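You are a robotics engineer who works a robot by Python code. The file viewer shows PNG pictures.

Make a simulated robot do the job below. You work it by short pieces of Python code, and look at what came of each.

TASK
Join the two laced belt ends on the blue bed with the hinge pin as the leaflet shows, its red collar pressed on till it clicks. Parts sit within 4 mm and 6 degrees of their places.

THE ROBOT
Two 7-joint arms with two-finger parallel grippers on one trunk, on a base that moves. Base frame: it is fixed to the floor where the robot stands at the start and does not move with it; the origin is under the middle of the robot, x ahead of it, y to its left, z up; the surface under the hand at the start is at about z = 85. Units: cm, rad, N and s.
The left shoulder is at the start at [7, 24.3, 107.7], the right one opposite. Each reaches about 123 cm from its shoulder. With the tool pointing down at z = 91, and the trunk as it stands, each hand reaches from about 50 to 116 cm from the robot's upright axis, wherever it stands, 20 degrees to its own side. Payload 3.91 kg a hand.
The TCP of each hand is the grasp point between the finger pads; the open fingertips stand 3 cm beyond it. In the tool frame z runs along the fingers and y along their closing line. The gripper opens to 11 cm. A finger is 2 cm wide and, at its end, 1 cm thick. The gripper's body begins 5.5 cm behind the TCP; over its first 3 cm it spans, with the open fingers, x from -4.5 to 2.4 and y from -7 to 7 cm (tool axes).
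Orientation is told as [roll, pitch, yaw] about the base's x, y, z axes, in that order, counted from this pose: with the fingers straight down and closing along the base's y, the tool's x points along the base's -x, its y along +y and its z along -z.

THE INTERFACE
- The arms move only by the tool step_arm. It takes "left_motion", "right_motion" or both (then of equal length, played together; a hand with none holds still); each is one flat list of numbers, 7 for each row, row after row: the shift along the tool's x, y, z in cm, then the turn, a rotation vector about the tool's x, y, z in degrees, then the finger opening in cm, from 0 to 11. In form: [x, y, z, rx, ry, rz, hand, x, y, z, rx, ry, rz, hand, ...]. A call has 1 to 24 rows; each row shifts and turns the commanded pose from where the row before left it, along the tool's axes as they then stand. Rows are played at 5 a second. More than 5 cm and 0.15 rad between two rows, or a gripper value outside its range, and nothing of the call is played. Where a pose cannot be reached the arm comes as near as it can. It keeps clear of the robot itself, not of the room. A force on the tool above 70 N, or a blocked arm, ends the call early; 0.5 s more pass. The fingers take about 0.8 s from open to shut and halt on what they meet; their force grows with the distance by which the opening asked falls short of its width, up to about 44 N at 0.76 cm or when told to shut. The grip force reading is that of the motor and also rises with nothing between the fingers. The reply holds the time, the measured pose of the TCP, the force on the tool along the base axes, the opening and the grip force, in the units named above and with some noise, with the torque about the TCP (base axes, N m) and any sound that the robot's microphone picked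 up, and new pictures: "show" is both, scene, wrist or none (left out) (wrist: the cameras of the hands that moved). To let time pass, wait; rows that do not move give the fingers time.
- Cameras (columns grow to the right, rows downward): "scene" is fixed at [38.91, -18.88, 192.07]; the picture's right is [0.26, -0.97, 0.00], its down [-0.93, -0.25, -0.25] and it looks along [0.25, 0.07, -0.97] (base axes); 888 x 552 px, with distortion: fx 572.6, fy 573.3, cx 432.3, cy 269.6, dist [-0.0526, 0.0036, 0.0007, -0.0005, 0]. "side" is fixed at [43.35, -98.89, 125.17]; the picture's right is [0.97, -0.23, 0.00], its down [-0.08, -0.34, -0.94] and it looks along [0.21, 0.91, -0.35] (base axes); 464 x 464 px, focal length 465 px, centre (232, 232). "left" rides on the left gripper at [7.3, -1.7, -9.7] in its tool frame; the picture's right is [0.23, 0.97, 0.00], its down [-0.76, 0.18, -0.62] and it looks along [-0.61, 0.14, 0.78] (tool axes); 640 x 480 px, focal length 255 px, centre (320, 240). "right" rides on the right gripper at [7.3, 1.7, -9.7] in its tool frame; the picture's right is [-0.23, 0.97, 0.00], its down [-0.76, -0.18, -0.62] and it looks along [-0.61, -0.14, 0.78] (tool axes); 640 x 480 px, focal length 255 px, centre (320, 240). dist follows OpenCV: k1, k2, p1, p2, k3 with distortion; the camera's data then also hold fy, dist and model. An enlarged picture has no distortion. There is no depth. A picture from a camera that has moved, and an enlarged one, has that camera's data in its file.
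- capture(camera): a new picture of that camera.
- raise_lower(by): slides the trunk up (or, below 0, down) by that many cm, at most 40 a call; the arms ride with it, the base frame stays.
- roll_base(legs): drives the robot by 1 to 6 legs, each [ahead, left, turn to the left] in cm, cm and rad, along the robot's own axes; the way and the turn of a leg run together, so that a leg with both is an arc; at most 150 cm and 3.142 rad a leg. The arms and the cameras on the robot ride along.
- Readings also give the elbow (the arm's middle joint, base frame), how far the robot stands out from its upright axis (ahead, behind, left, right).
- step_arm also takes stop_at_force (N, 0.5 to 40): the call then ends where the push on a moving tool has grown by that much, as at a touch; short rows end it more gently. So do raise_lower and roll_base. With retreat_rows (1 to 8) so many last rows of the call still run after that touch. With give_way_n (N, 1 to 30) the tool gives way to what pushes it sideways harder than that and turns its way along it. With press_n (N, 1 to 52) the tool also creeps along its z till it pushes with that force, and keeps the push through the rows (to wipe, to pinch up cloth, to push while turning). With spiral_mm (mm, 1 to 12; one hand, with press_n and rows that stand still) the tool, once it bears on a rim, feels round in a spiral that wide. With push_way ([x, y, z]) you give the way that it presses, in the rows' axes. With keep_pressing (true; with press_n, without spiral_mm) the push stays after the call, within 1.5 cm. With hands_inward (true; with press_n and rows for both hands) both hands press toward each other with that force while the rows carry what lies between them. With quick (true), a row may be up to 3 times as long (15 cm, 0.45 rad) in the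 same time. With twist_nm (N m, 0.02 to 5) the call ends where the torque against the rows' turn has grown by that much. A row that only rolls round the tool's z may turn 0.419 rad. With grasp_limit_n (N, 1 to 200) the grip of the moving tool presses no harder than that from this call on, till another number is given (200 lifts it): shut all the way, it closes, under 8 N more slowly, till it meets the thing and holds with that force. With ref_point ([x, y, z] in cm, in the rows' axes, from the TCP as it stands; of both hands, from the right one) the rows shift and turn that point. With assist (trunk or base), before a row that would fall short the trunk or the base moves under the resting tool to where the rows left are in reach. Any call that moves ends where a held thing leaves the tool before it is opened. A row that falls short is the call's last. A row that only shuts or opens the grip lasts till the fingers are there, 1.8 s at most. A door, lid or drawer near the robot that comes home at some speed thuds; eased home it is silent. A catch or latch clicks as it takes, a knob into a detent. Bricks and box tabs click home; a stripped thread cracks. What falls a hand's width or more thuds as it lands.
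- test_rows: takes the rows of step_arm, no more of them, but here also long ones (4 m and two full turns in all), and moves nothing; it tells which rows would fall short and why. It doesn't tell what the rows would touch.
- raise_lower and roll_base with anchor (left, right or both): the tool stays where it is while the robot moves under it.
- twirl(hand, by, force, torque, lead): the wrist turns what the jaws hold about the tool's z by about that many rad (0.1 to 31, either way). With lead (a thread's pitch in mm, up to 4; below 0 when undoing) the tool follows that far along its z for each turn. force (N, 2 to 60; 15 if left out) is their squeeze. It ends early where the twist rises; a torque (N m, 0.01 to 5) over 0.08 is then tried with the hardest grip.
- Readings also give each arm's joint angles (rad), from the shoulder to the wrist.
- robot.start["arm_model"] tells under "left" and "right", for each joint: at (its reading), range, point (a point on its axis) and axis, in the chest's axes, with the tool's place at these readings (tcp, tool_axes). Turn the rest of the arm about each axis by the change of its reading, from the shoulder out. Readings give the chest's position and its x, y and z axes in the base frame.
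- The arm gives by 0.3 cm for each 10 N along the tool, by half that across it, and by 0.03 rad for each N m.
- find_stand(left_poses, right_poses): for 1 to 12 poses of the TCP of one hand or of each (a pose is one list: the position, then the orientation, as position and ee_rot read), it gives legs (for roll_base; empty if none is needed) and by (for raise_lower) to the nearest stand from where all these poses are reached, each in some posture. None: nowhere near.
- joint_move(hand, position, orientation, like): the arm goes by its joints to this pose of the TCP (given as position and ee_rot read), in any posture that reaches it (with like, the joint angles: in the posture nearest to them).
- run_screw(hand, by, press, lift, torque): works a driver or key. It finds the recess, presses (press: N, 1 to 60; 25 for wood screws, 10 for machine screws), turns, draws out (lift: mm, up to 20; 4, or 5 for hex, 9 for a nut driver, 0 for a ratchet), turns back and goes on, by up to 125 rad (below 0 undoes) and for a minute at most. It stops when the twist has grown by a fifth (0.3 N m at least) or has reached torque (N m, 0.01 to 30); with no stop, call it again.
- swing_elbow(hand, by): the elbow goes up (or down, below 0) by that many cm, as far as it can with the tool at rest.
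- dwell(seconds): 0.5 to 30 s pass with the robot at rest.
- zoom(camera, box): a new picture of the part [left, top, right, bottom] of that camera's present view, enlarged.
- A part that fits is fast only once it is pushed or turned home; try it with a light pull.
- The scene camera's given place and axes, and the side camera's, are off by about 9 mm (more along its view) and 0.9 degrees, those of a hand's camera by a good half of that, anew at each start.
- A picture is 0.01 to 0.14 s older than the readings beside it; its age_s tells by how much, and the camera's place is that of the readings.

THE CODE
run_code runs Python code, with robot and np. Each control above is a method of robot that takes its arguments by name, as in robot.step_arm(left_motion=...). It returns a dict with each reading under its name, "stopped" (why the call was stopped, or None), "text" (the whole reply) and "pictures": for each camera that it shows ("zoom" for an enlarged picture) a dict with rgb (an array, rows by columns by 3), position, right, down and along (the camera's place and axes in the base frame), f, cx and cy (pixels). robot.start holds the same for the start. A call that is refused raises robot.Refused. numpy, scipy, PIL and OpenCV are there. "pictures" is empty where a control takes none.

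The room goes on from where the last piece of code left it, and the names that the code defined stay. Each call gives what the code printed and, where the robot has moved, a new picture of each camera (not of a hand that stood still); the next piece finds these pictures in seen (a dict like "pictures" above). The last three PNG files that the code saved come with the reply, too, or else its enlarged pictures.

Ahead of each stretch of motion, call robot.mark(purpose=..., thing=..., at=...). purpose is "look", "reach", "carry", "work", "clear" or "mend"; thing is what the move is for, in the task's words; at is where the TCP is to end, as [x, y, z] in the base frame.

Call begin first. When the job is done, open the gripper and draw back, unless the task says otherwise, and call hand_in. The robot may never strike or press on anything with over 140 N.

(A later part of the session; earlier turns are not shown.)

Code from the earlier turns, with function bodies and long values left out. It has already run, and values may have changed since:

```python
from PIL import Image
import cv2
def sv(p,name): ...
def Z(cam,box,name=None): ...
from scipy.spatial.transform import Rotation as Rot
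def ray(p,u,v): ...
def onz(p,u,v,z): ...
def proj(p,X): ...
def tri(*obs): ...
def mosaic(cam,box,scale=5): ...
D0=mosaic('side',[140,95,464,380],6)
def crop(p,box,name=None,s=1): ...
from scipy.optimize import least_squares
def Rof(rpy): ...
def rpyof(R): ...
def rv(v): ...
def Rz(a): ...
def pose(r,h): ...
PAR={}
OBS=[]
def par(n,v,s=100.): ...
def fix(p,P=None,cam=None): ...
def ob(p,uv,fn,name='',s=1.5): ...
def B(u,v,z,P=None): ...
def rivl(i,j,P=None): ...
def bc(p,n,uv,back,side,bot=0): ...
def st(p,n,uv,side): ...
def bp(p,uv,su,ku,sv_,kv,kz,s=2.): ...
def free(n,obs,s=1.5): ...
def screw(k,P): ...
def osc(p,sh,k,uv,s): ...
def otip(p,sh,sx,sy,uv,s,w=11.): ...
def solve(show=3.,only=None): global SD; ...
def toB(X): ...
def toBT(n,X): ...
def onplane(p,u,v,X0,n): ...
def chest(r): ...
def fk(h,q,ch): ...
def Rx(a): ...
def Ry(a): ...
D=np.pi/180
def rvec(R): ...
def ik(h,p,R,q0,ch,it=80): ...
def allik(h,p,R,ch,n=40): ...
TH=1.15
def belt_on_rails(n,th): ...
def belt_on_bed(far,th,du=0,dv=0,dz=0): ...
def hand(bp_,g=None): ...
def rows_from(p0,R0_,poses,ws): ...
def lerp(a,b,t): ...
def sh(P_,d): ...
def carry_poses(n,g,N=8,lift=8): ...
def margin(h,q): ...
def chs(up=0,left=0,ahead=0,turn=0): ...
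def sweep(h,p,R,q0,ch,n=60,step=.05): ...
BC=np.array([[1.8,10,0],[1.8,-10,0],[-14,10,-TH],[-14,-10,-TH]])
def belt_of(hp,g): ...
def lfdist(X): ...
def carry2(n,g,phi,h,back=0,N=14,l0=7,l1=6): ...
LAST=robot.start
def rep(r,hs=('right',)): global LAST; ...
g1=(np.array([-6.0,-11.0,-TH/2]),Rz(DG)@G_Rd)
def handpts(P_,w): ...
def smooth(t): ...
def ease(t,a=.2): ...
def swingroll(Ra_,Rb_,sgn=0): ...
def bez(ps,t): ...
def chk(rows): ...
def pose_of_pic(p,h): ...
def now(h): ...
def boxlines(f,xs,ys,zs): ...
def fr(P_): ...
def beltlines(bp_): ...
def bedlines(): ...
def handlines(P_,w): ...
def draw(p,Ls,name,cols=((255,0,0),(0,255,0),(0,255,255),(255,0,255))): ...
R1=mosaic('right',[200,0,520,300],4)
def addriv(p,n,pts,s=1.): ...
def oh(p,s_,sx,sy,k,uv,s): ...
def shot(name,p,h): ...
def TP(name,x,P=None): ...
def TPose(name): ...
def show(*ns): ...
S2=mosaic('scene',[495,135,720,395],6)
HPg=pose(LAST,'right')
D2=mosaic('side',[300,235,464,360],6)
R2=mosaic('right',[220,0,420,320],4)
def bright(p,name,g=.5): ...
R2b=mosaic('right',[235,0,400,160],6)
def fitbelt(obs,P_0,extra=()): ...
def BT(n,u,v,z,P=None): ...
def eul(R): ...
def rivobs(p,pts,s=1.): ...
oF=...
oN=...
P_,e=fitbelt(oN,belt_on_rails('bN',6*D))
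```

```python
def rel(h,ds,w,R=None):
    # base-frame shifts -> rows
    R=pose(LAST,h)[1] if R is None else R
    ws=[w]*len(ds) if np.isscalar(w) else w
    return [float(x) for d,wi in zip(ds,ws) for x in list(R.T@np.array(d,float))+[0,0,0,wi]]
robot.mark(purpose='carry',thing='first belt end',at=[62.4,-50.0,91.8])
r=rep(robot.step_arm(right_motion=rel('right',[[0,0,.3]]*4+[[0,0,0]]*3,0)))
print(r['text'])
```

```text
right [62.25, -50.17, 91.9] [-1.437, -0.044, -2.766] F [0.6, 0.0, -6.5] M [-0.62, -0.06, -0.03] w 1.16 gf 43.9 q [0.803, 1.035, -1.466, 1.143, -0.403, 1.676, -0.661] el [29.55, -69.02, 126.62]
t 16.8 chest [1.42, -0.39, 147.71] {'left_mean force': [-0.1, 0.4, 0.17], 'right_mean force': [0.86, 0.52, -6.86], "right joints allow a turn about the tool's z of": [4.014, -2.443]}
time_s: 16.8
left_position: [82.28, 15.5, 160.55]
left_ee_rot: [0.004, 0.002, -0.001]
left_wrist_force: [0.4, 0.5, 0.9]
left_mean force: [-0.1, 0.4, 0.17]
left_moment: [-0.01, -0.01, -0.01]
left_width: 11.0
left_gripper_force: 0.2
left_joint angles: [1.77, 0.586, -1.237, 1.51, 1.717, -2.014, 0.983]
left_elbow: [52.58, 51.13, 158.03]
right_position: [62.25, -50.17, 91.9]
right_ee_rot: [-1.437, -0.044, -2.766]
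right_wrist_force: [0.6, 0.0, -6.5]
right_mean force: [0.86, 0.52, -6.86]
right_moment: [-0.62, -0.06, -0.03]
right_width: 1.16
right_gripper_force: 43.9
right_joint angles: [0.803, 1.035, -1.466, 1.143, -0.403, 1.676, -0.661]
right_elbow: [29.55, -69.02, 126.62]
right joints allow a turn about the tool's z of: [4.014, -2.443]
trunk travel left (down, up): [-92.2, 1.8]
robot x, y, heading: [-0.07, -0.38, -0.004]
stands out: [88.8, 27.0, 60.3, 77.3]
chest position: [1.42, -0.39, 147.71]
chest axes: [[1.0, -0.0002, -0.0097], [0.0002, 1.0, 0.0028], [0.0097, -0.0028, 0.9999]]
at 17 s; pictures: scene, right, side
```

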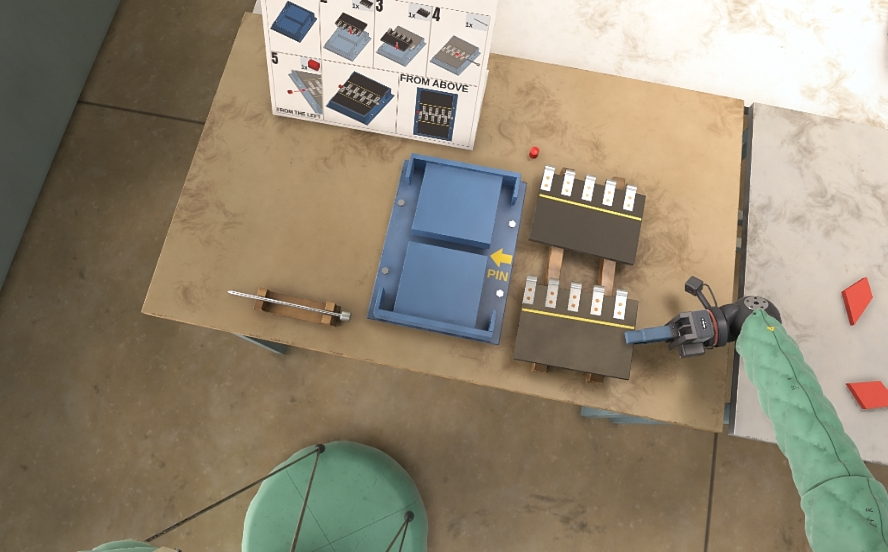

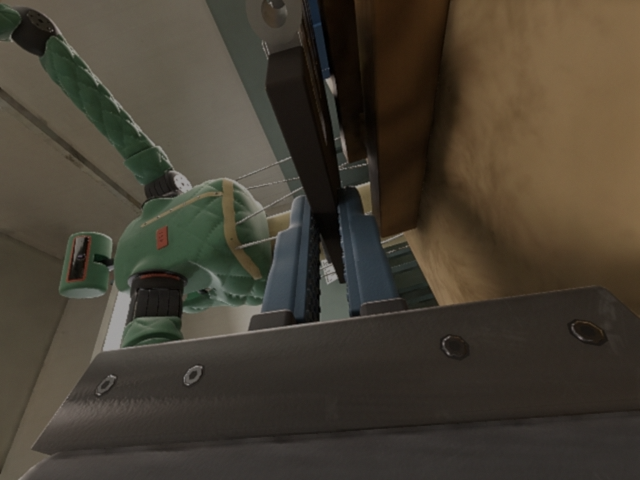

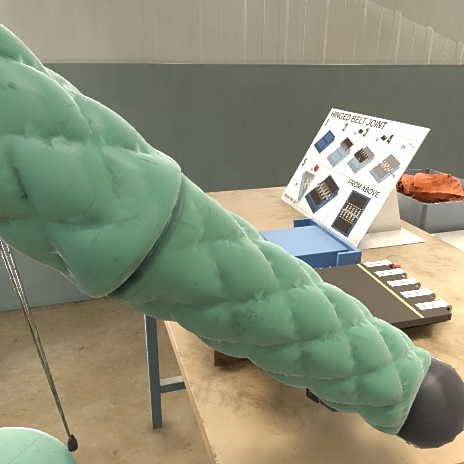

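```python
from scipy import ndimage as ndi
def findriv(p,bp_,rad=None,dbg=False):
    q=fix(p);im=p['rgb'].astype(int);out=[]
    m=(im[...,0]-im[...,2]>45)&(im[...,0]>110)
    lab,n=ndi.label(m);cs=np.array(ndi.center_of_mass(m,lab,range(1,n+1)))[:,::-1];ar=ndi.sum(m,lab,range(1,n+1))
    pr=[];ex=[]
    for k in range(10):
        X=rivl(k//2,k%2);c=proj(q,[fr(bp_)(*(X+[.3*np.cos(a),.3*np.sin(a),0])) for a in np.linspace(0,6.283,13)[:-1]])
        pr.append(c.mean(0));ex.append(cv2.contourArea(c.astype(np.float32)))
    pr=np.array(pr);ok=(ar>.45*min(ex))&(ar<1.9*max(ex));cs=cs[ok]
    if len(cs)==0: return [None]*10
    sc=q['f']/np.linalg.norm(bp_[0]-q['position']);best=None
    for k in range(10):
        for c in cs:
            d=c-pr[k]
            if np.linalg.norm(d)>1.3*sc: continue
            e=np.linalg.norm(pr[:,None]+d-cs[None],axis=2);cost=np.minimum(e.min(1),.5*sc).sum()+.1*np.linalg.norm(d)
            if best is None or cost<best[0]: best=(cost,e)
    if best is None: return [None]*10
    e=best[1];return [tuple(cs[e[k].argmin()]) if e[k].min()<.55*sc else None for k in range(10)]
S3=mosaic('scene',[495,135,720,395],6);R3=mosaic('right',[220,0,420,320],4)
HPg=pose(LAST,'right')
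rF=findriv(S3,belt_on_rails('bF',0));rN=findriv(S3,belt_of(HPg,g1));print(rF,rN)
PF,e=fitbelt(rivobs(S3,rF),belt_on_rails('bF',0));print('far',PF[0],eul(PF[1]),e)
PN,e=fitbelt(rivobs(S3,rN),belt_of(HPg,g1));print('near',PN[0],eul(PN[1]),e)
print('g',PN[1].T@(HPg[0]-PN[0]),eul(PN[1].T@HPg[1]@g1[1].T))
draw(S3,[beltlines(PF),beltlines(PN),handlines(HPg,1.16),boxlines(B,(-20,20),(-21.4,-19),(-3.95,-.8))+boxlines(B,(-20,20),(-31.4,-29),(-3.95,-.8))],'a.png')
Image.fromarray(np.hstack([R2['rgb'],R3['rgb']])).save('b.png')
```

```text
[(np.float64(313.8013698630137), np.float64(262.84589041095893)), (np.float64(303.85099337748346), np.float64(307.5860927152318)), (np.float64(434.7612456747405), np.float64(291.1730103806228)), (np.float64(425.3112582781457), np.float64(336.1158940397351)), (np.float64(556.3299319727892), np.float64(319.8979591836735)), (np.float64(547.2483443708609), np.float64(364.8708609271523)), (np.float64(678.5154639175257), np.float64(348.3367697594502)), (np.float64(669.6543624161073), np.float64(393.62080536912754)), (np.float64(801.4257425742575), np.float64(377.16501650165014)), (np.float64(792.9967105263158), np.float64(422.6381578947368))] [(np.float64(206.85043988269794), np.float64(921.0469208211143)), (np.float64(198.53631284916202), np.float64(970.9497206703911)), (np.float64(337.63352272727275), np.float64(942.1079545454545)), (np.float64(329.879679144385), np.float64(992.6256684491979)), (np.float64(470.8790322580645), np.float64(963.5887096774194)), (np.float64(463.45888594164455), np.float64(1014.4323607427056)), (np.float64(605.9605263157895), np.float64(985.4842105263158)), (np.float64(599.0025773195877), np.float64(1036.7422680412371)), (np.float64(743.1364829396325), np.float64(1007.5406824146982)), (np.float64(736.812987012987), np.float64(1059.2883116883118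))]
far [ 89.56 -36.92  89.43] [ 0.23 -1.29  1.02] 0.07029749329443895
near [ 67.65 -38.3   90.8 ] [-8.44 -0.62  3.82] 0.0645729168944746
g [ -6.16 -11.53  -0.54] [ 0.37  0.67 -0.04]
at 17 s; pictures: a.png, b.png
```

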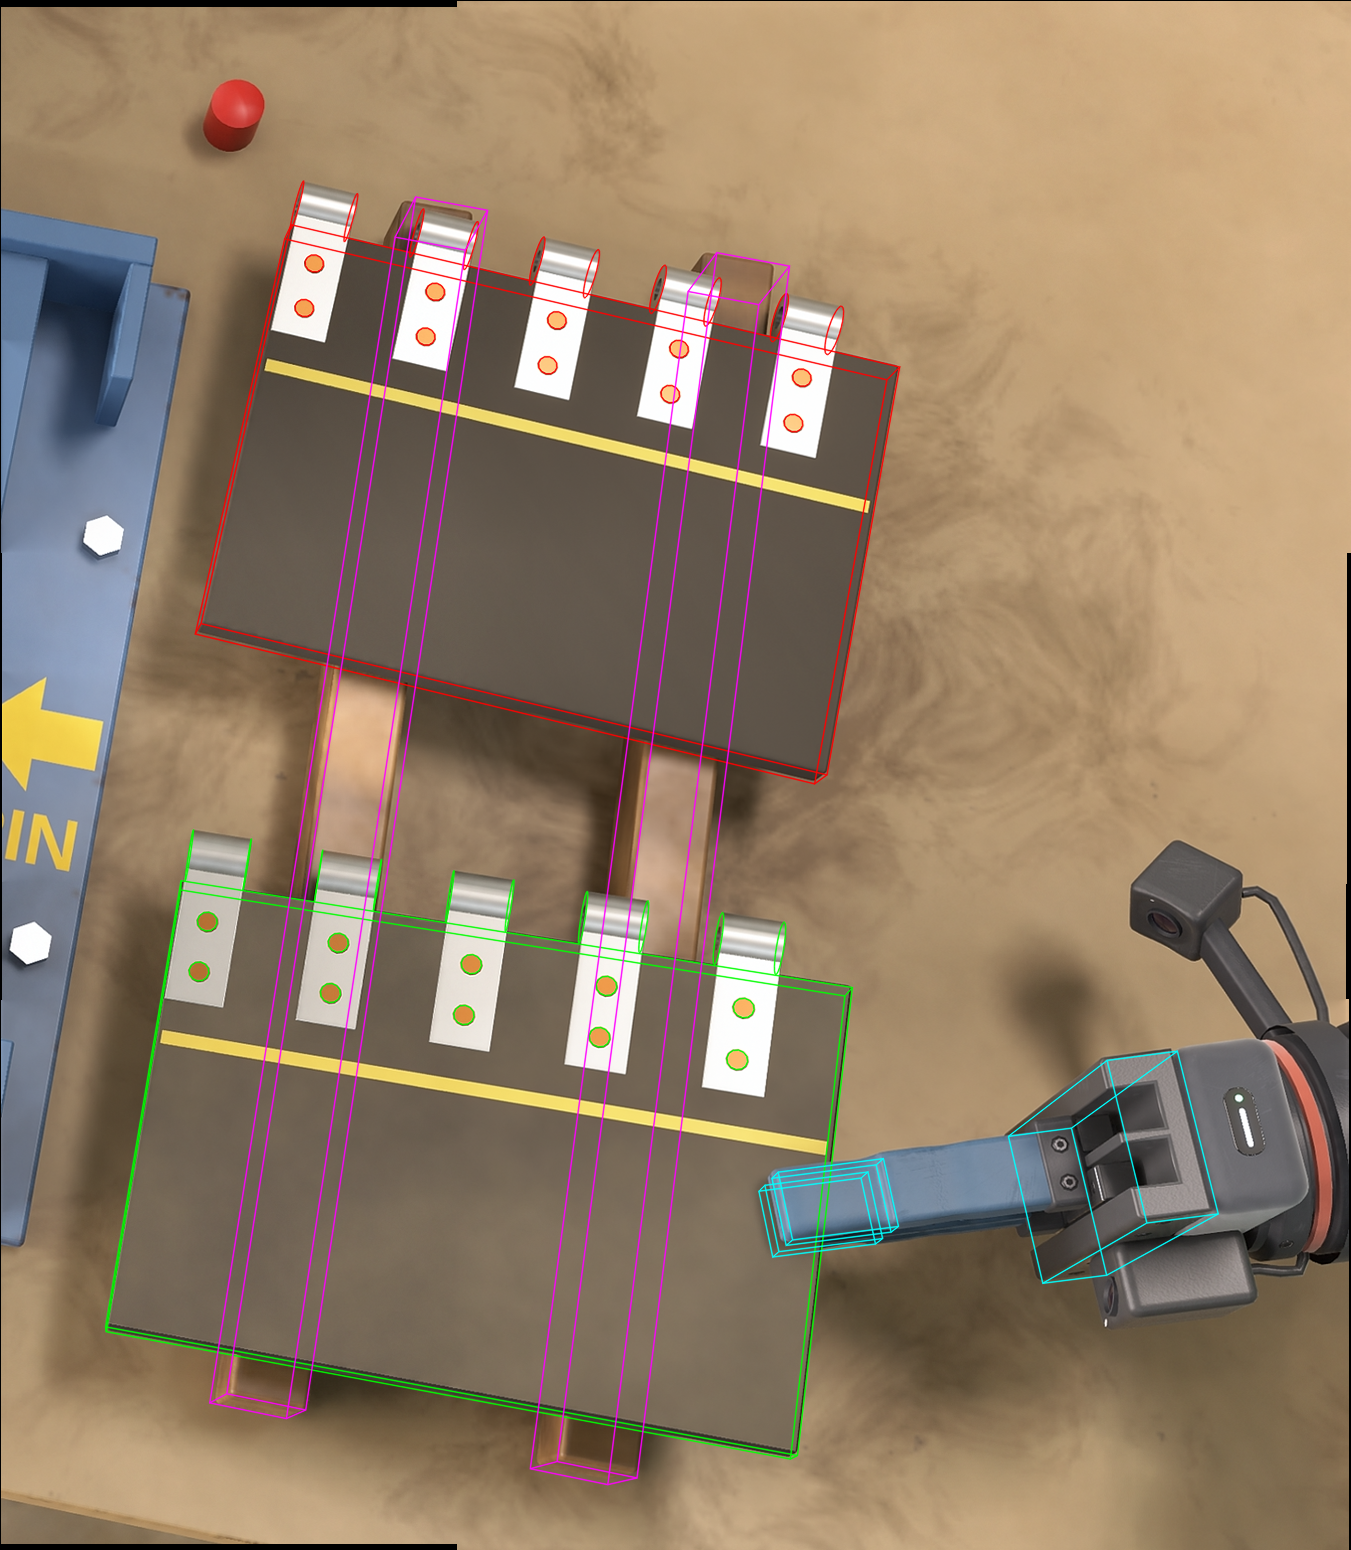

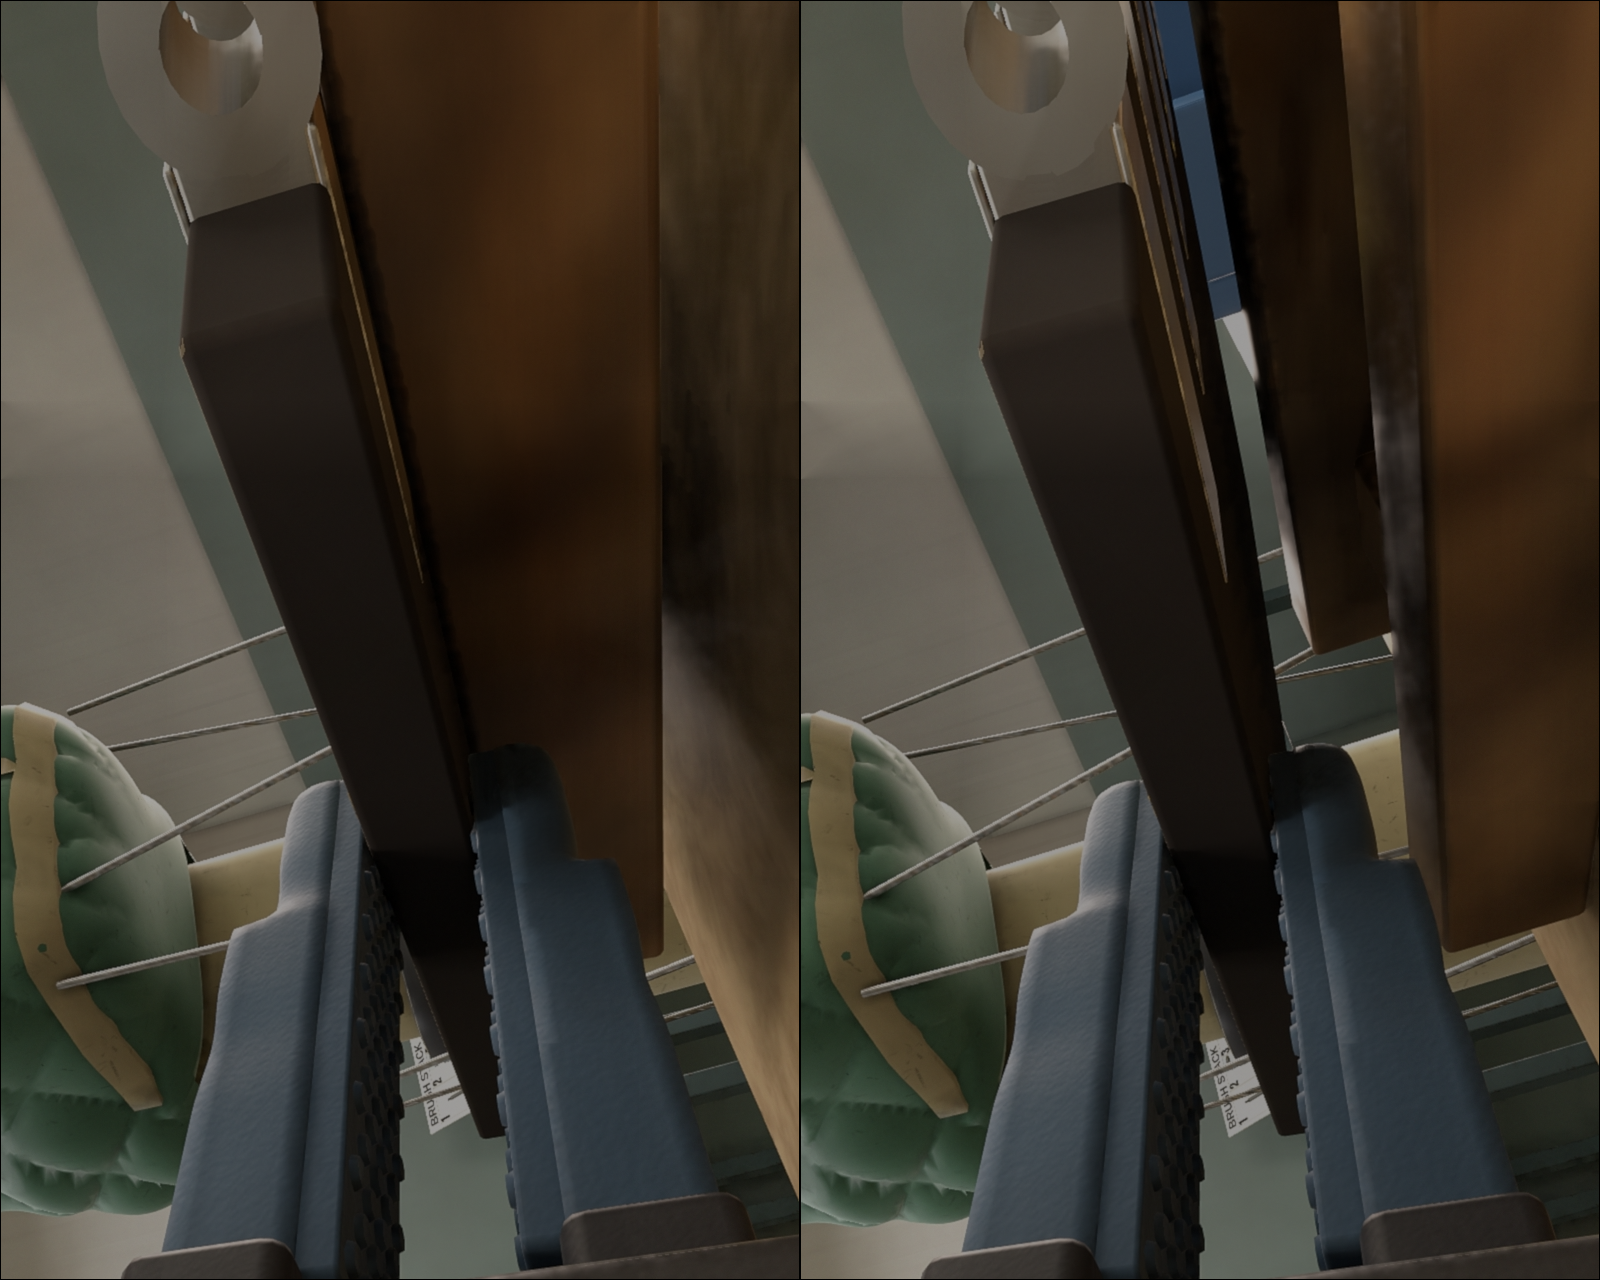

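```python
CMD={'right':(np.array([62.3,-50.1,91.95]),Rof([-1.457,-0.041,-2.765]))}
def grasp_of(hp,bp_): return bp_[1].T@(hp[0]-bp_[0]),bp_[1].T@hp[1]
PNa=(PN[0],Rz(3.82*D)@Ry(-0.2*D)@Rx(-8.3*D))
g1c=grasp_of(CMD['right'],PNa);print(g1c[0])
CC=np.array([-6.3,0,0])
def carry3(s,phi=22,h=9,hov=3.0):
    a=PNa;b=belt_on_bed(1,7*D,dz=hov);ca=a[0]+a[1]@CC;cb=b[0]+b[1]@CC
    t=float(ease(np.clip((s-.08)/.88,0,1),.15));sn=np.sin(np.pi*t)
    R=Rz(3.82*D+t*(PAR['bed'][2]-np.pi-3.82*D))@Ry(-0.2*D*(1-t))@Rx(-(8.3-1.3*t+phi*sn)*D)
    zl=5.5*smooth(min(s/.2,1))*(1-t)+3*t*smooth(min((1-s)/.16,1))
    return ca+(cb-ca)*t+[0,0,zl+h*sn]-R@CC,R
for s in np.linspace(0,1,21):
    b=carry3(s);X=b[0]+BC@b[1].T;hp=hand(b,g1c);print(round(s,2),hp[0],'belt zmin %.1f leaf %.1f hand zmin %.1f'%(X[:,2].min(),lfdist(X),handpts(hp,1.2)[:,2].min()),'wrist',fr(hp)(0,0,-19))
for phi in(14,17,20,23,26,29):
    ps=[hand(carry3(s,phi),g1c) for s in np.linspace(0,1,21)[1:]]+[hand(belt_on_bed(1,7*D),g1c)]
    ps.append(sh(ps[-1],[-1,3.5,0.3]));ps.append(sh(ps[-1],[-1,0,10]))
    print(phi,robot.test_rows(right_motion=rows_from(*CMD['right'],ps,0))['text'])
```

```text
[ -6.12 -11.47  -0.49]
0.0 [ 62.3  -50.1   91.95] belt zmin 88.2 leaf 99.0 hand zmin 87.0 wrist [ 69.32 -67.62  94.11]
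0.05 [ 62.3  -50.1   92.81] belt zmin 89.0 leaf 99.0 hand zmin 87.8 wrist [ 69.32 -67.62  94.97]
0.1 [ 62.26 -50.05  94.79] belt zmin 91.0 leaf 99.0 hand zmin 89.8 wrist [ 69.17 -67.61  96.99]
0.15 [ 61.83 -49.46  97.67] belt zmin 93.3 leaf 99.0 hand zmin 92.8 wrist [ 67.47 -67.4  100.35]
0.2 [ 60.94 -47.99 100.52] belt zmin 95.0 leaf 99.0 hand zmin 96.0 wrist [ 63.83 -66.4  104.2 ]
0.25 [ 59.85 -45.52 103.15] belt zmin 96.1 leaf 99.0 hand zmin 99.0 wrist [ 59.   -63.84 108.13]
0.3 [ 59.01 -42.58 105.56] belt zmin 97.1 leaf 99.0 hand zmin 101.9 wrist [ 54.57 -60.   111.69]
0.35 [ 58.51 -39.27 107.6 ] belt zmin 98.1 leaf 99.0 hand zmin 104.3 wrist [ 50.8  -55.12 114.7 ]
0.4 [ 58.39 -35.72 109.2 ] belt zmin 98.8 leaf 99.0 hand zmin 106.1 wrist [ 47.82 -49.43 117.02]
0.45 [ 58.63 -32.   110.29] belt zmin 99.3 leaf 99.0 hand zmin 107.4 wrist [ 45.66 -43.12 118.59]
0.5 [ 59.25 -28.18 110.83] belt zmin 99.6 leaf 99.0 hand zmin 107.9 wrist [ 44.36 -36.34 119.35]
0.55 [ 60.22 -24.32 110.8 ] belt zmin 99.7 leaf 99.0 hand zmin 107.9 wrist [ 43.93 -29.2  119.28]
0.6 [ 61.56 -20.44 110.22] belt zmin 99.5 leaf 35.4 hand zmin 107.3 wrist [ 44.45 -21.77 118.36]
0.65 [ 63.29 -16.61 109.08] belt zmin 99.0 leaf 31.9 hand zmin 105.9 wrist [ 46.03 -14.21 116.65]
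0.7 [ 65.43 -12.88 107.46] belt zmin 98.3 leaf 28.0 hand zmin 104.0 wrist [ 48.77  -6.72 114.18]
0.75 [ 67.99  -9.37 105.39] belt zmin 97.5 leaf 23.7 hand zmin 101.5 wrist [ 52.73   0.44 111.06]
0.8 [ 70.93  -6.18 102.99] belt zmin 96.6 leaf 19.3 hand zmin 98.7 wrist [ 57.89   6.92 107.4 ]
0.85 [ 74.07  -3.53 100.41] belt zmin 95.6 leaf 15.0 hand zmin 95.7 wrist [ 63.86  12.2  103.48]
0.9 [76.29 -2.02 97.74] belt zmin 94.0 leaf 11.7 hand zmin 92.7 wrist [68.27 15.07 99.87]
0.95 [77.22 -1.47 95.63] belt zmin 92.3 leaf 9.9 hand zmin 90.5 wrist [70.16 16.09 97.37]
1.0 [77.24 -1.45 94.91] belt zmin 91.6 leaf 9.5 hand zmin 89.8 wrist [70.21 16.11 96.64]
14 every row is in reach
17 every row is in reach
20 every row is in reach
23 every row is in reach
26 every row is in reach
29 every row is in reach
at 17 s; pictures: scene, side
```

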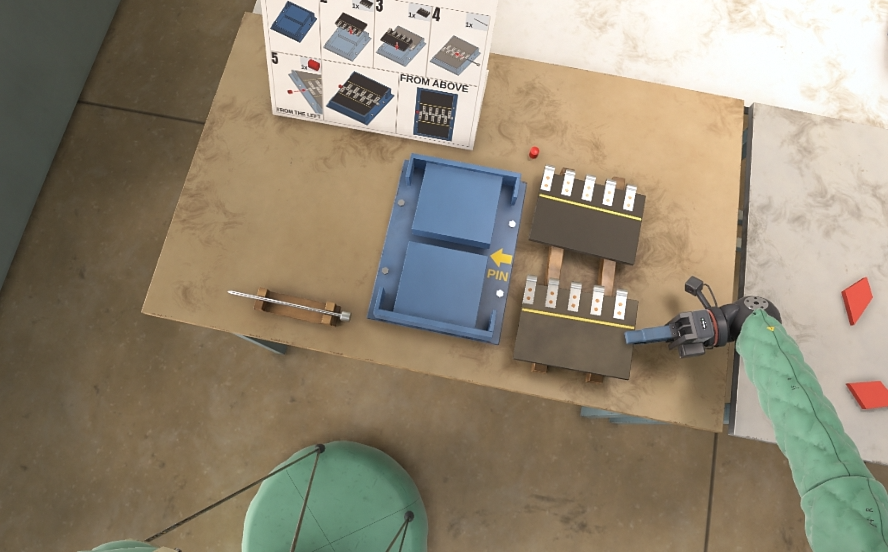

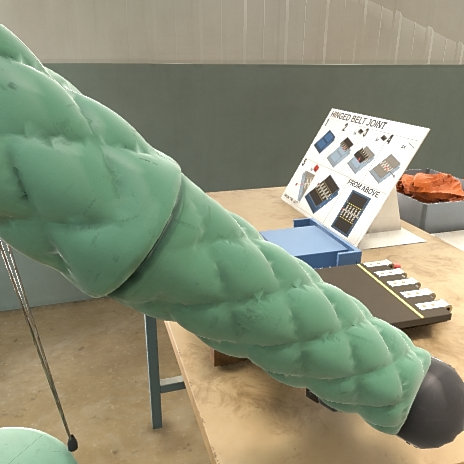

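```python
def go(h,ps,ws,**kw):
    rows=rows_from(*CMD[h],ps,ws);chk(rows)
    r=robot.step_arm(**{h+'_motion':rows},**kw);rep(r,(h,))
    CMD[h]=pose(r,h) if r['stopped'] else ps[-1]
    print('  aim',ps[-1][0],rpyof(ps[-1][1]).round(3).tolist())
    return r
st_=np.array([1]*20+[.9,.7,.45,.2]);ss=np.cumsum(st_)/st_.sum()*.70
ps=[hand(carry3(s),g1c) for s in ss]
print(robot.test_rows(right_motion=rows_from(*CMD['right'],ps,0))['text'])
robot.mark(purpose='carry',thing='first belt end',at=[float(x) for x in hand(belt_on_bed(1,7*D),g1c)[0]])
r=go('right',ps,0)
st_=np.array([.25,.55,.85]+[1]*11);ss=.7+np.cumsum(st_)/st_.sum()*.30
ps2=[hand(carry3(s),g1c) for s in ss]
ex=[hand(belt_on_bed(1,7*D),g1c)];ex.append(sh(ex[-1],[-1,3.5,0.3]));ex.append(sh(ex[-1],[-1,0,10]))
print(robot.test_rows(right_motion=rows_from(*CMD['right'],ps2+ex,0))['text'])
```

```text
every row is in reach
rows 24 max step 2.71 cm 0.140 rad
right [65.38, -12.92, 107.52] [-1.202, -0.127, 1.169] F [0.9, -0.6, -5.6] M [0.31, 0.47, -0.01] w 1.16 gf 44.2 q [0.531, 0.637, -1.168, 2.171, -0.483, -1.691, 0.005] el [31.49, -53.51, 109.24]
t 22.3 chest [1.4, 0.02, 147.77] {"right joints allow a turn about the tool's z of": [3.665, -4.189]}
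  aim [ 65.43 -12.88 107.46] [-1.206, -0.121, 1.17]
every row is in reach
at 22 s; pictures: scene, right, side
```

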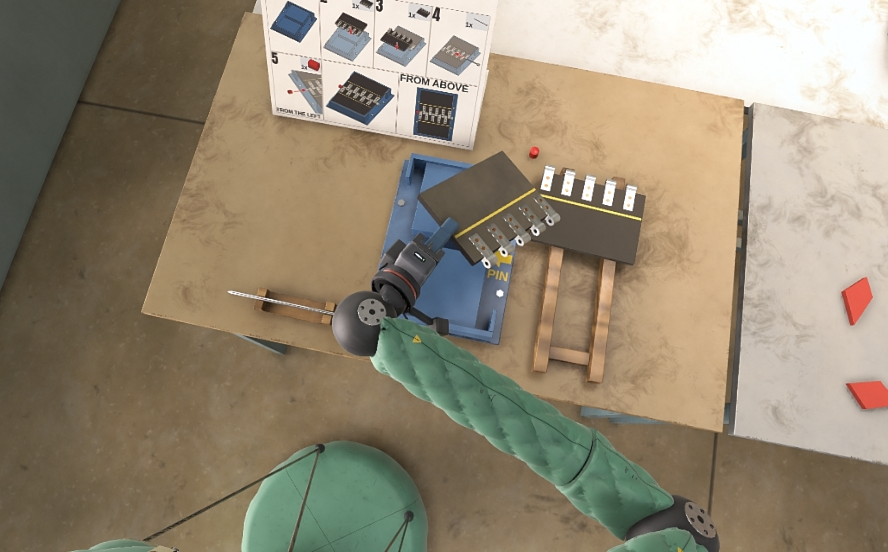

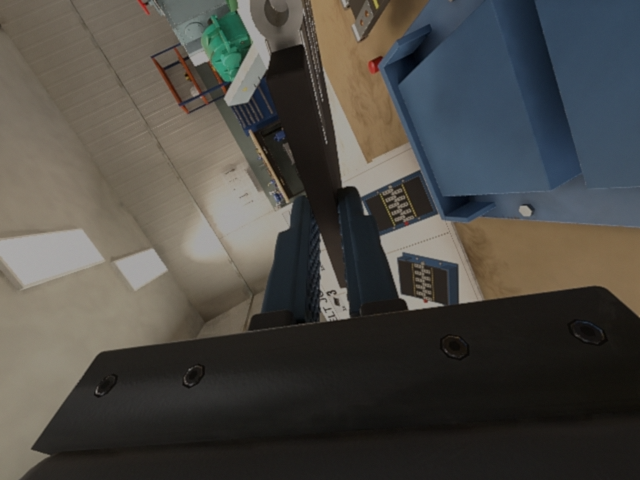

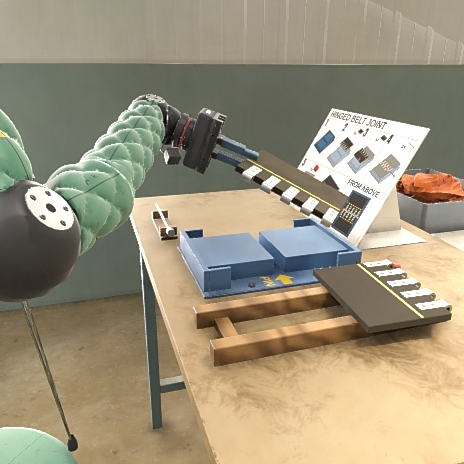

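```python
r=go('right',ps2,0)
def bedrel(P_,far):
    Rb=Rz(PAR['bed'][2]+(np.pi if far else 0));return Rb.T@(P_[0]-B(0,0,0)),Rb.T@P_[1]
def meas(guess,far,sbox=[385,145,545,290],dbox=[235,195,385,300]):
    global Sm,Dm
    Sm=mosaic('scene',sbox,6);Dm=mosaic('side',dbox,6)
    a=findriv(Sm,guess);P1,e=fitbelt(rivobs(Sm,a),guess);b=findriv(Dm,P1)
    P_,e2=fitbelt(rivobs(Sm,a)+rivobs(Dm,b),P1)
    for nm,Q,ee in(('scene',P1,e),('both',P_,e2)):
        q=bedrel(Q,far);print(nm,sum(x is not None for x in a),sum(x is not None for x in b),q[0],eul(q[1]),'%.2f'%ee)
    f=fr(q)
    print('low side back corner bot/top',f(-13.95,9.95,-TH),f(-13.95,9.95,0),'grip side back',f(-13.95,-9.95,-TH),'pivots',f(-13.95,7.45,-TH),f(0,7.45,-TH))
    draw(Sm,[beltlines(P_),bedlines()],'a.png');draw(Dm,[beltlines(P_),bedlines()],'b.png')
    return P_
PB=meas(carry3(1),1)
```

```text
rows 14 max step 2.38 cm 0.106 rad
right [77.25, -1.14, 94.81] [-1.483, -0.046, 0.378] F [-0.5, -0.3, -5.8] M [0.63, 0.1, 0.0] w 1.16 gf 44.1 q [0.387, -0.138, -0.667, 1.213, -1.356, -1.861, 0.051] el [29.9, -14.46, 99.69]
t 25.7 chest [1.46, 0.42, 147.62] {"right joints allow a turn about the tool's z of": [0.175, -2.967]}
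  aim [77.24 -1.45 94.91] [-1.48, -0.037, 0.377]
scene 10 10 [-1.67  0.08  5.02] [-6.87  1.65  3.03] 0.06
both 10 10 [-1.66  0.08  5.04] [-6.63  1.35  3.01] 0.17
low side back corner bot/top [-16.16   9.08   3.08] [-16.14   9.22   4.22] grip side back [-15.06 -10.66   5.37] pivots [-16.02   6.6    3.37] [-2.09  7.33  3.04]
at 26 s; pictures: scene, right, side, a.png, b.png
```

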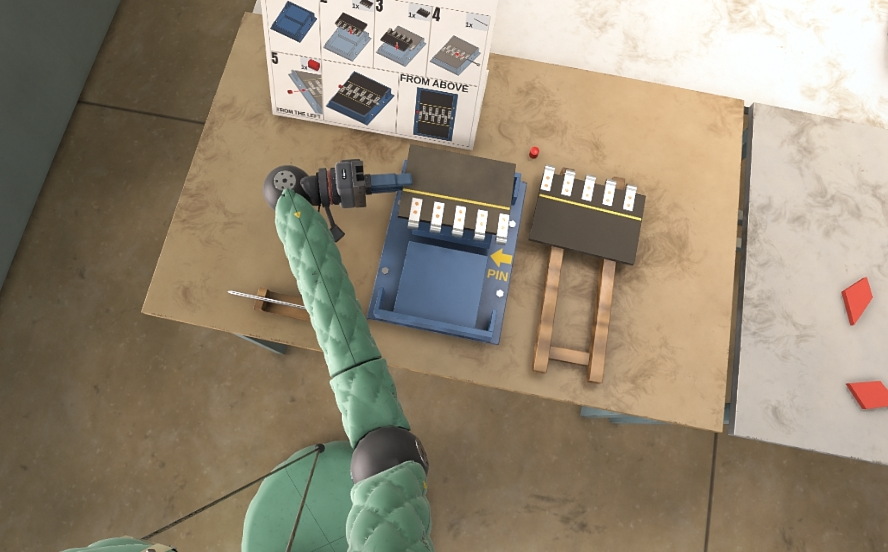

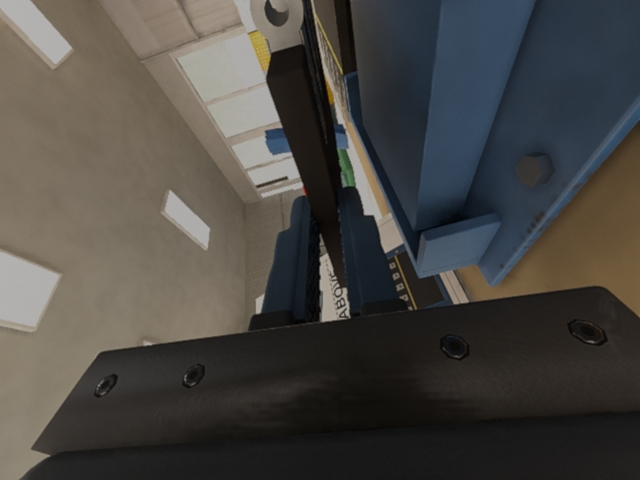

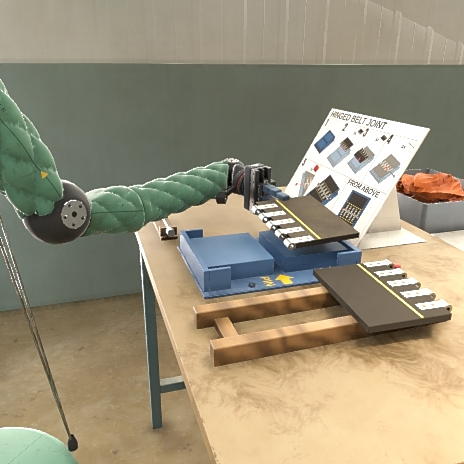

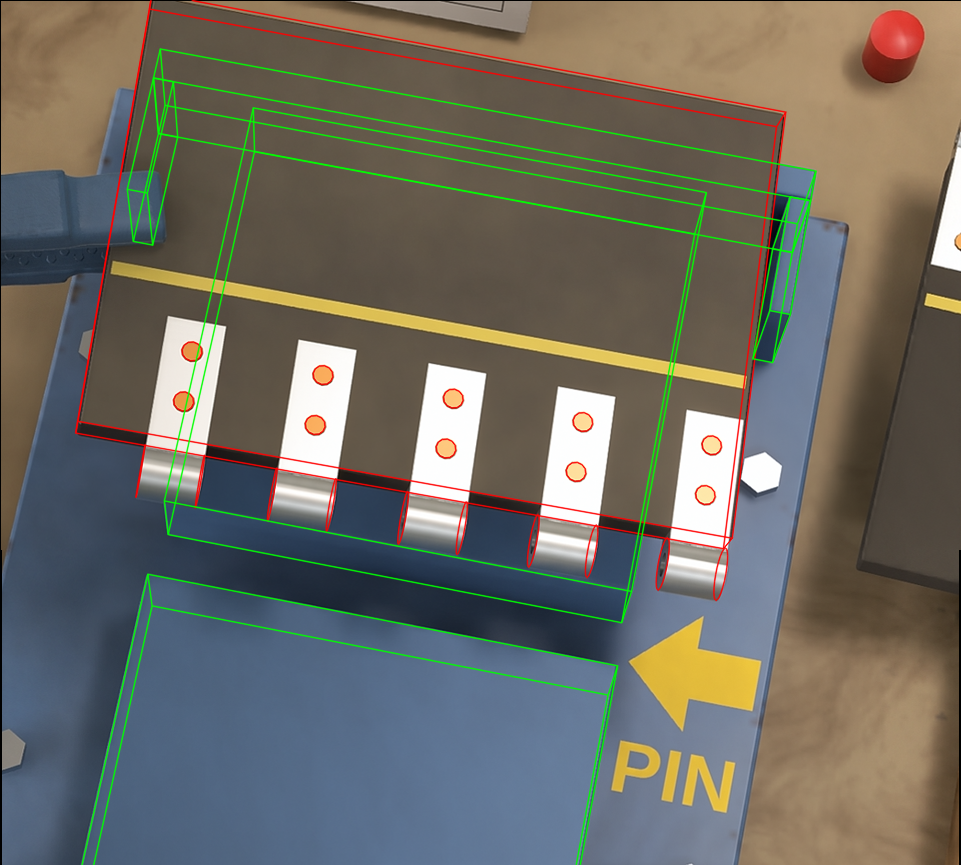

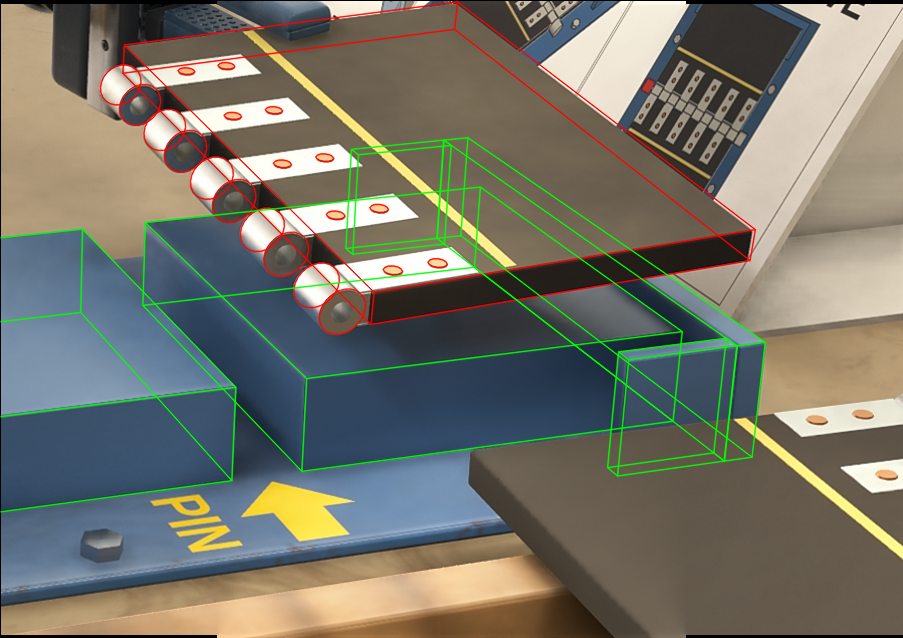

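```python
R4=mosaic('right',[220,0,420,320],4)
Image.fromarray(np.hstack([R3['rgb'],R4['rgb']])).save('a.png')
g=grasp_of(pose(LAST,'right'),PB);print(g[0],eul(g[1]@g1[1].T))
g=grasp_of(pose_of_pic(R4,'right'),PB);print(g[0],eul(g[1]@g1[1].T))
g=grasp_of(pose_of_pic(R3,'right'),PN);print(g[0],eul(g[1]@g1[1].T))
R4w=mosaic('right',[220,0,620,320],3);draw(R4w,[beltlines(PB),bedlines()],'b.png')
```

```text
[ -6.1  -11.34  -0.64] [ 1.1  -0.03 -3.12]
[ -6.26 -11.57  -0.57] [ 1.12 -0.05 -3.18]
[ -6.11 -11.31  -0.56] [ 0.3   0.65 -0.01]
at 26 s; pictures: a.png, b.png
```

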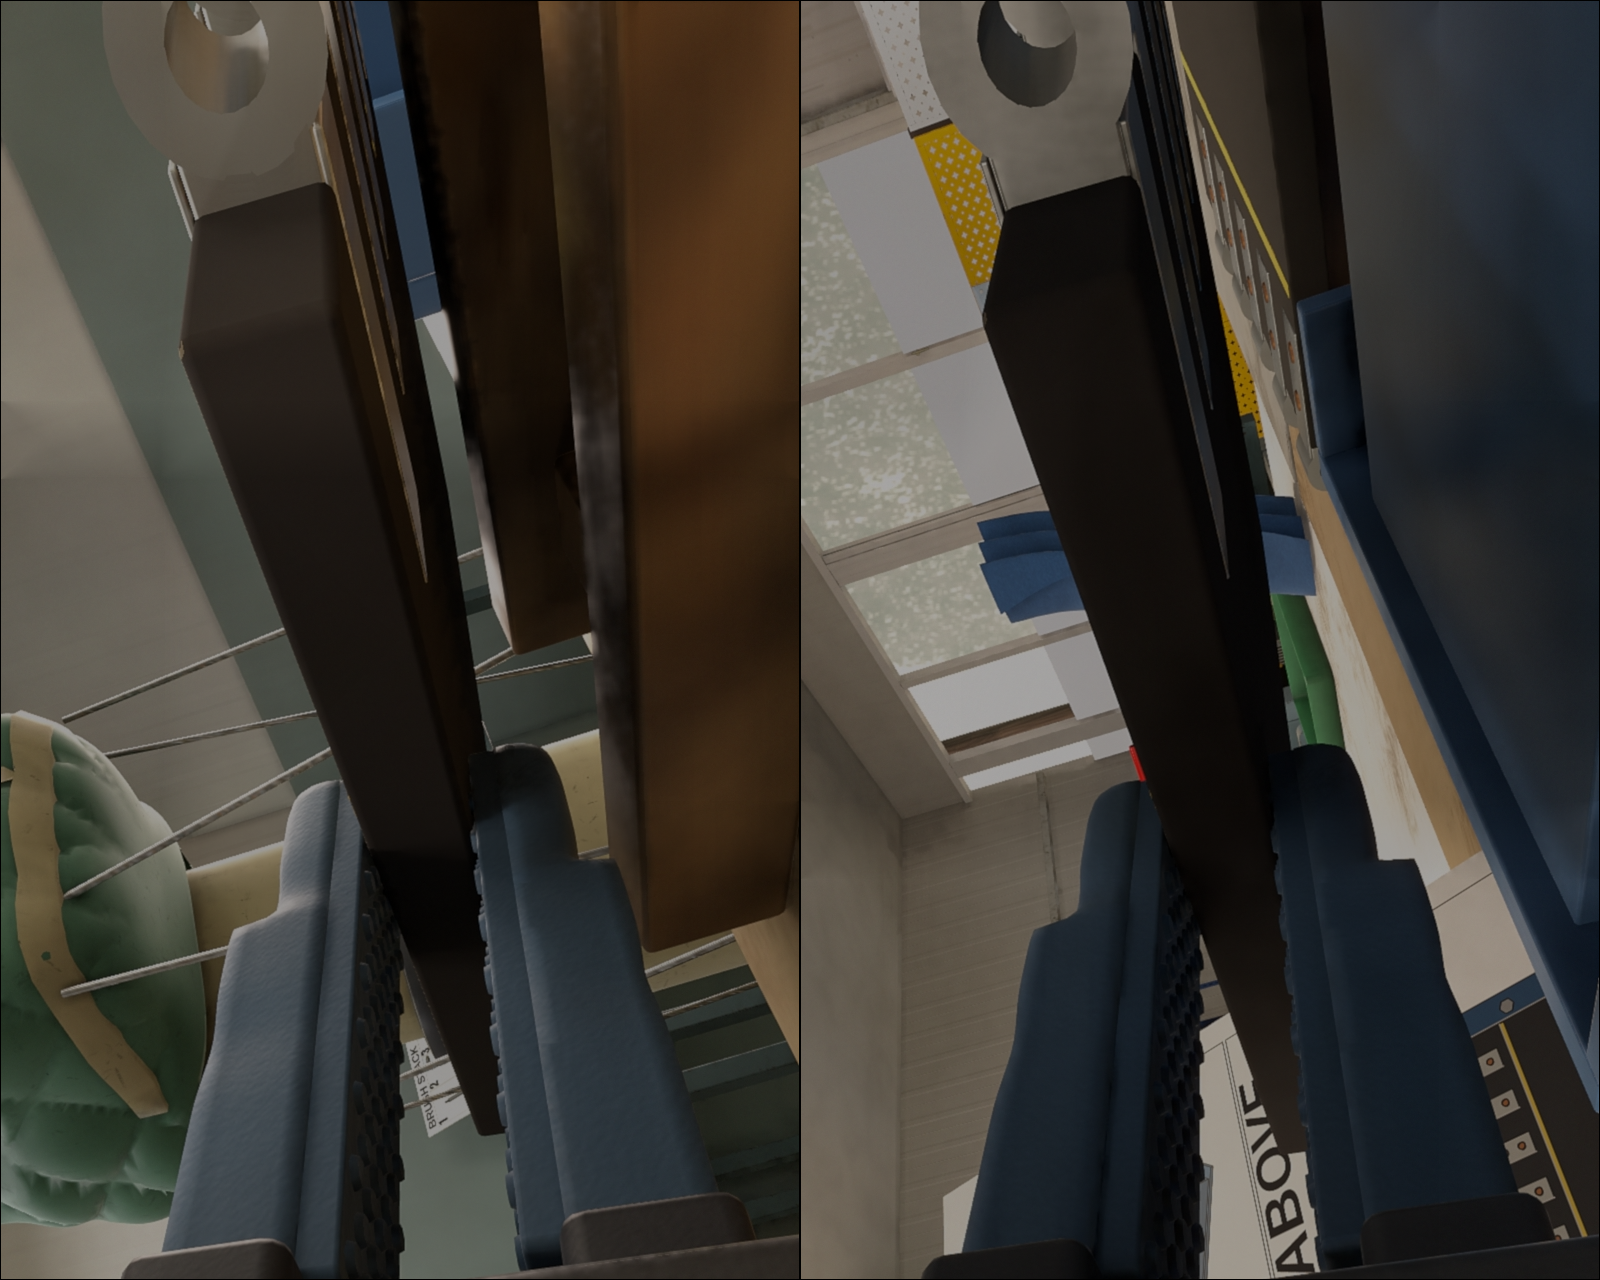

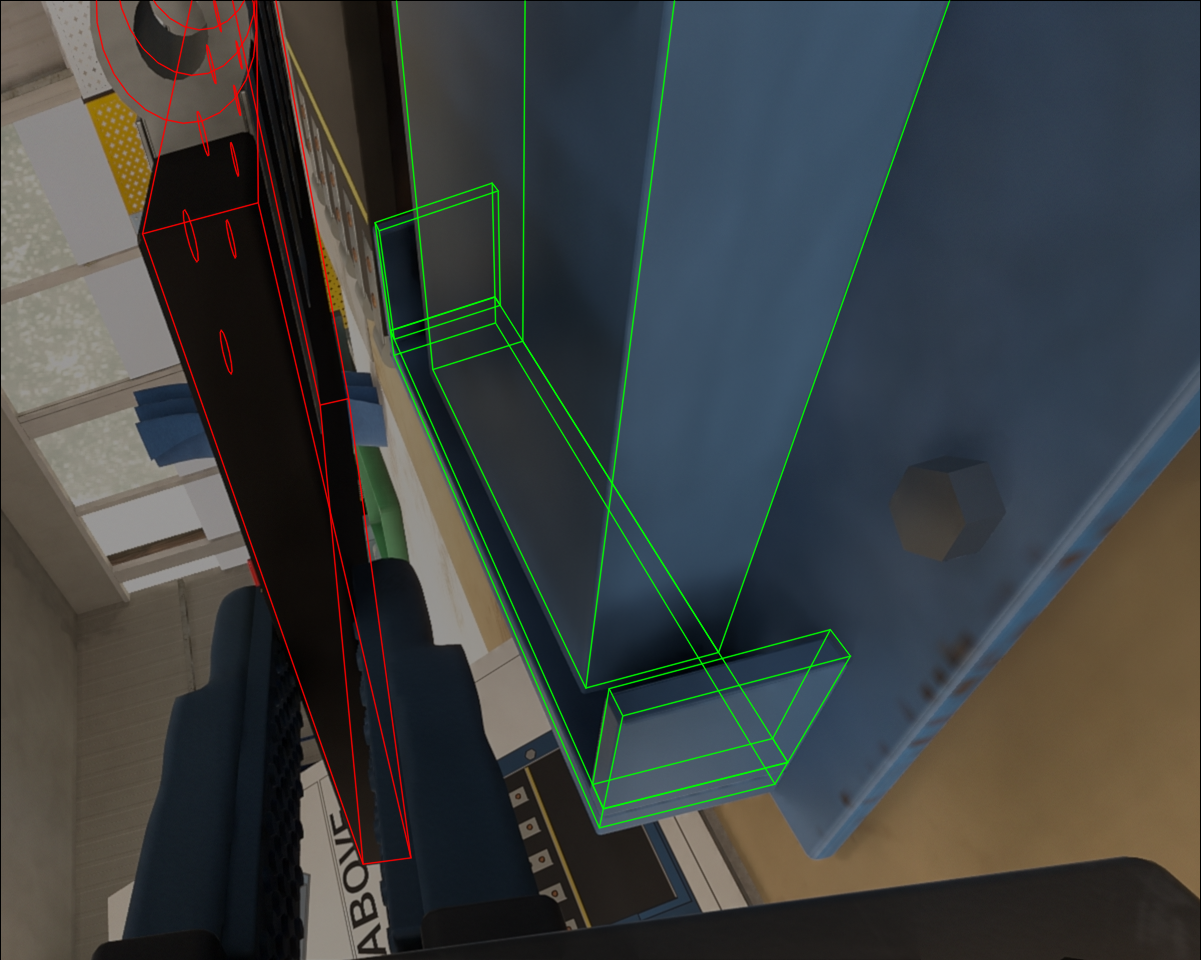

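```python
g1c=grasp_of(CMD['right'],PB)
T=belt_on_bed(1,7*D,du=.3,dv=-.3,dz=.45)
def blerp(a,b,t,tz):
    R=lerp(a,b,t)[1];ca=a[0]+a[1]@CC;cb=b[0]+b[1]@CC;c=ca+(cb-ca)*np.array([t,t,tz]);return c-R@CC,R
us=np.linspace(0,1,8)[1:]
ps=[hand(blerp(PB,T,smooth(min(1,u/.6)),smooth(u)),g1c) for u in us]
ex=[hand(belt_on_bed(1,7*D),g1c)];ex.append(sh(ex[-1],[-1,3.,0.3]));ex.append(sh(ex[-1],[-1,0,10]))
t=robot.test_rows(right_motion=rows_from(*CMD['right'],ps+ex,0))['text'];print(t)
if t.startswith('every'):
    r=go('right',ps,0,stop_at_force=4)
    PB=meas(T,1)
```

```text
every row is in reach
rows 7 max step 0.56 cm 0.020 rad
right [76.77, -1.56, 92.24] [-1.471, -0.017, 0.329] F [0.2, 2.4, -4.6] M [0.58, 0.04, 0.12] w 1.16 gf 44.2 q [0.396, -0.143, -0.667, 1.15, -1.323, -1.899, 0.084] el [30.14, -14.35, 99.7]
t 28.4 chest [1.45, 0.44, 147.6] {"right joints allow a turn about the tool's z of": [0.175, -3.142]}
  aim [76.89 -1.6  92.3 ] [-1.467, -0.016, 0.325]
scene 10 10 [-0.59  0.22  2.63] [-7.12 -0.3   0.35] 0.10
both 10 10 [-0.6   0.22  2.62] [-6.85 -0.49  0.28] 0.11
low side back corner bot/top [-14.57   9.89   0.17] [-14.58  10.03   1.32] grip side back [-14.5   -9.86   2.55] pivots [-14.56   7.41   0.47] [-0.61  7.48  0.59]
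at 28 s; pictures: scene, right, side, a.png, b.png
```

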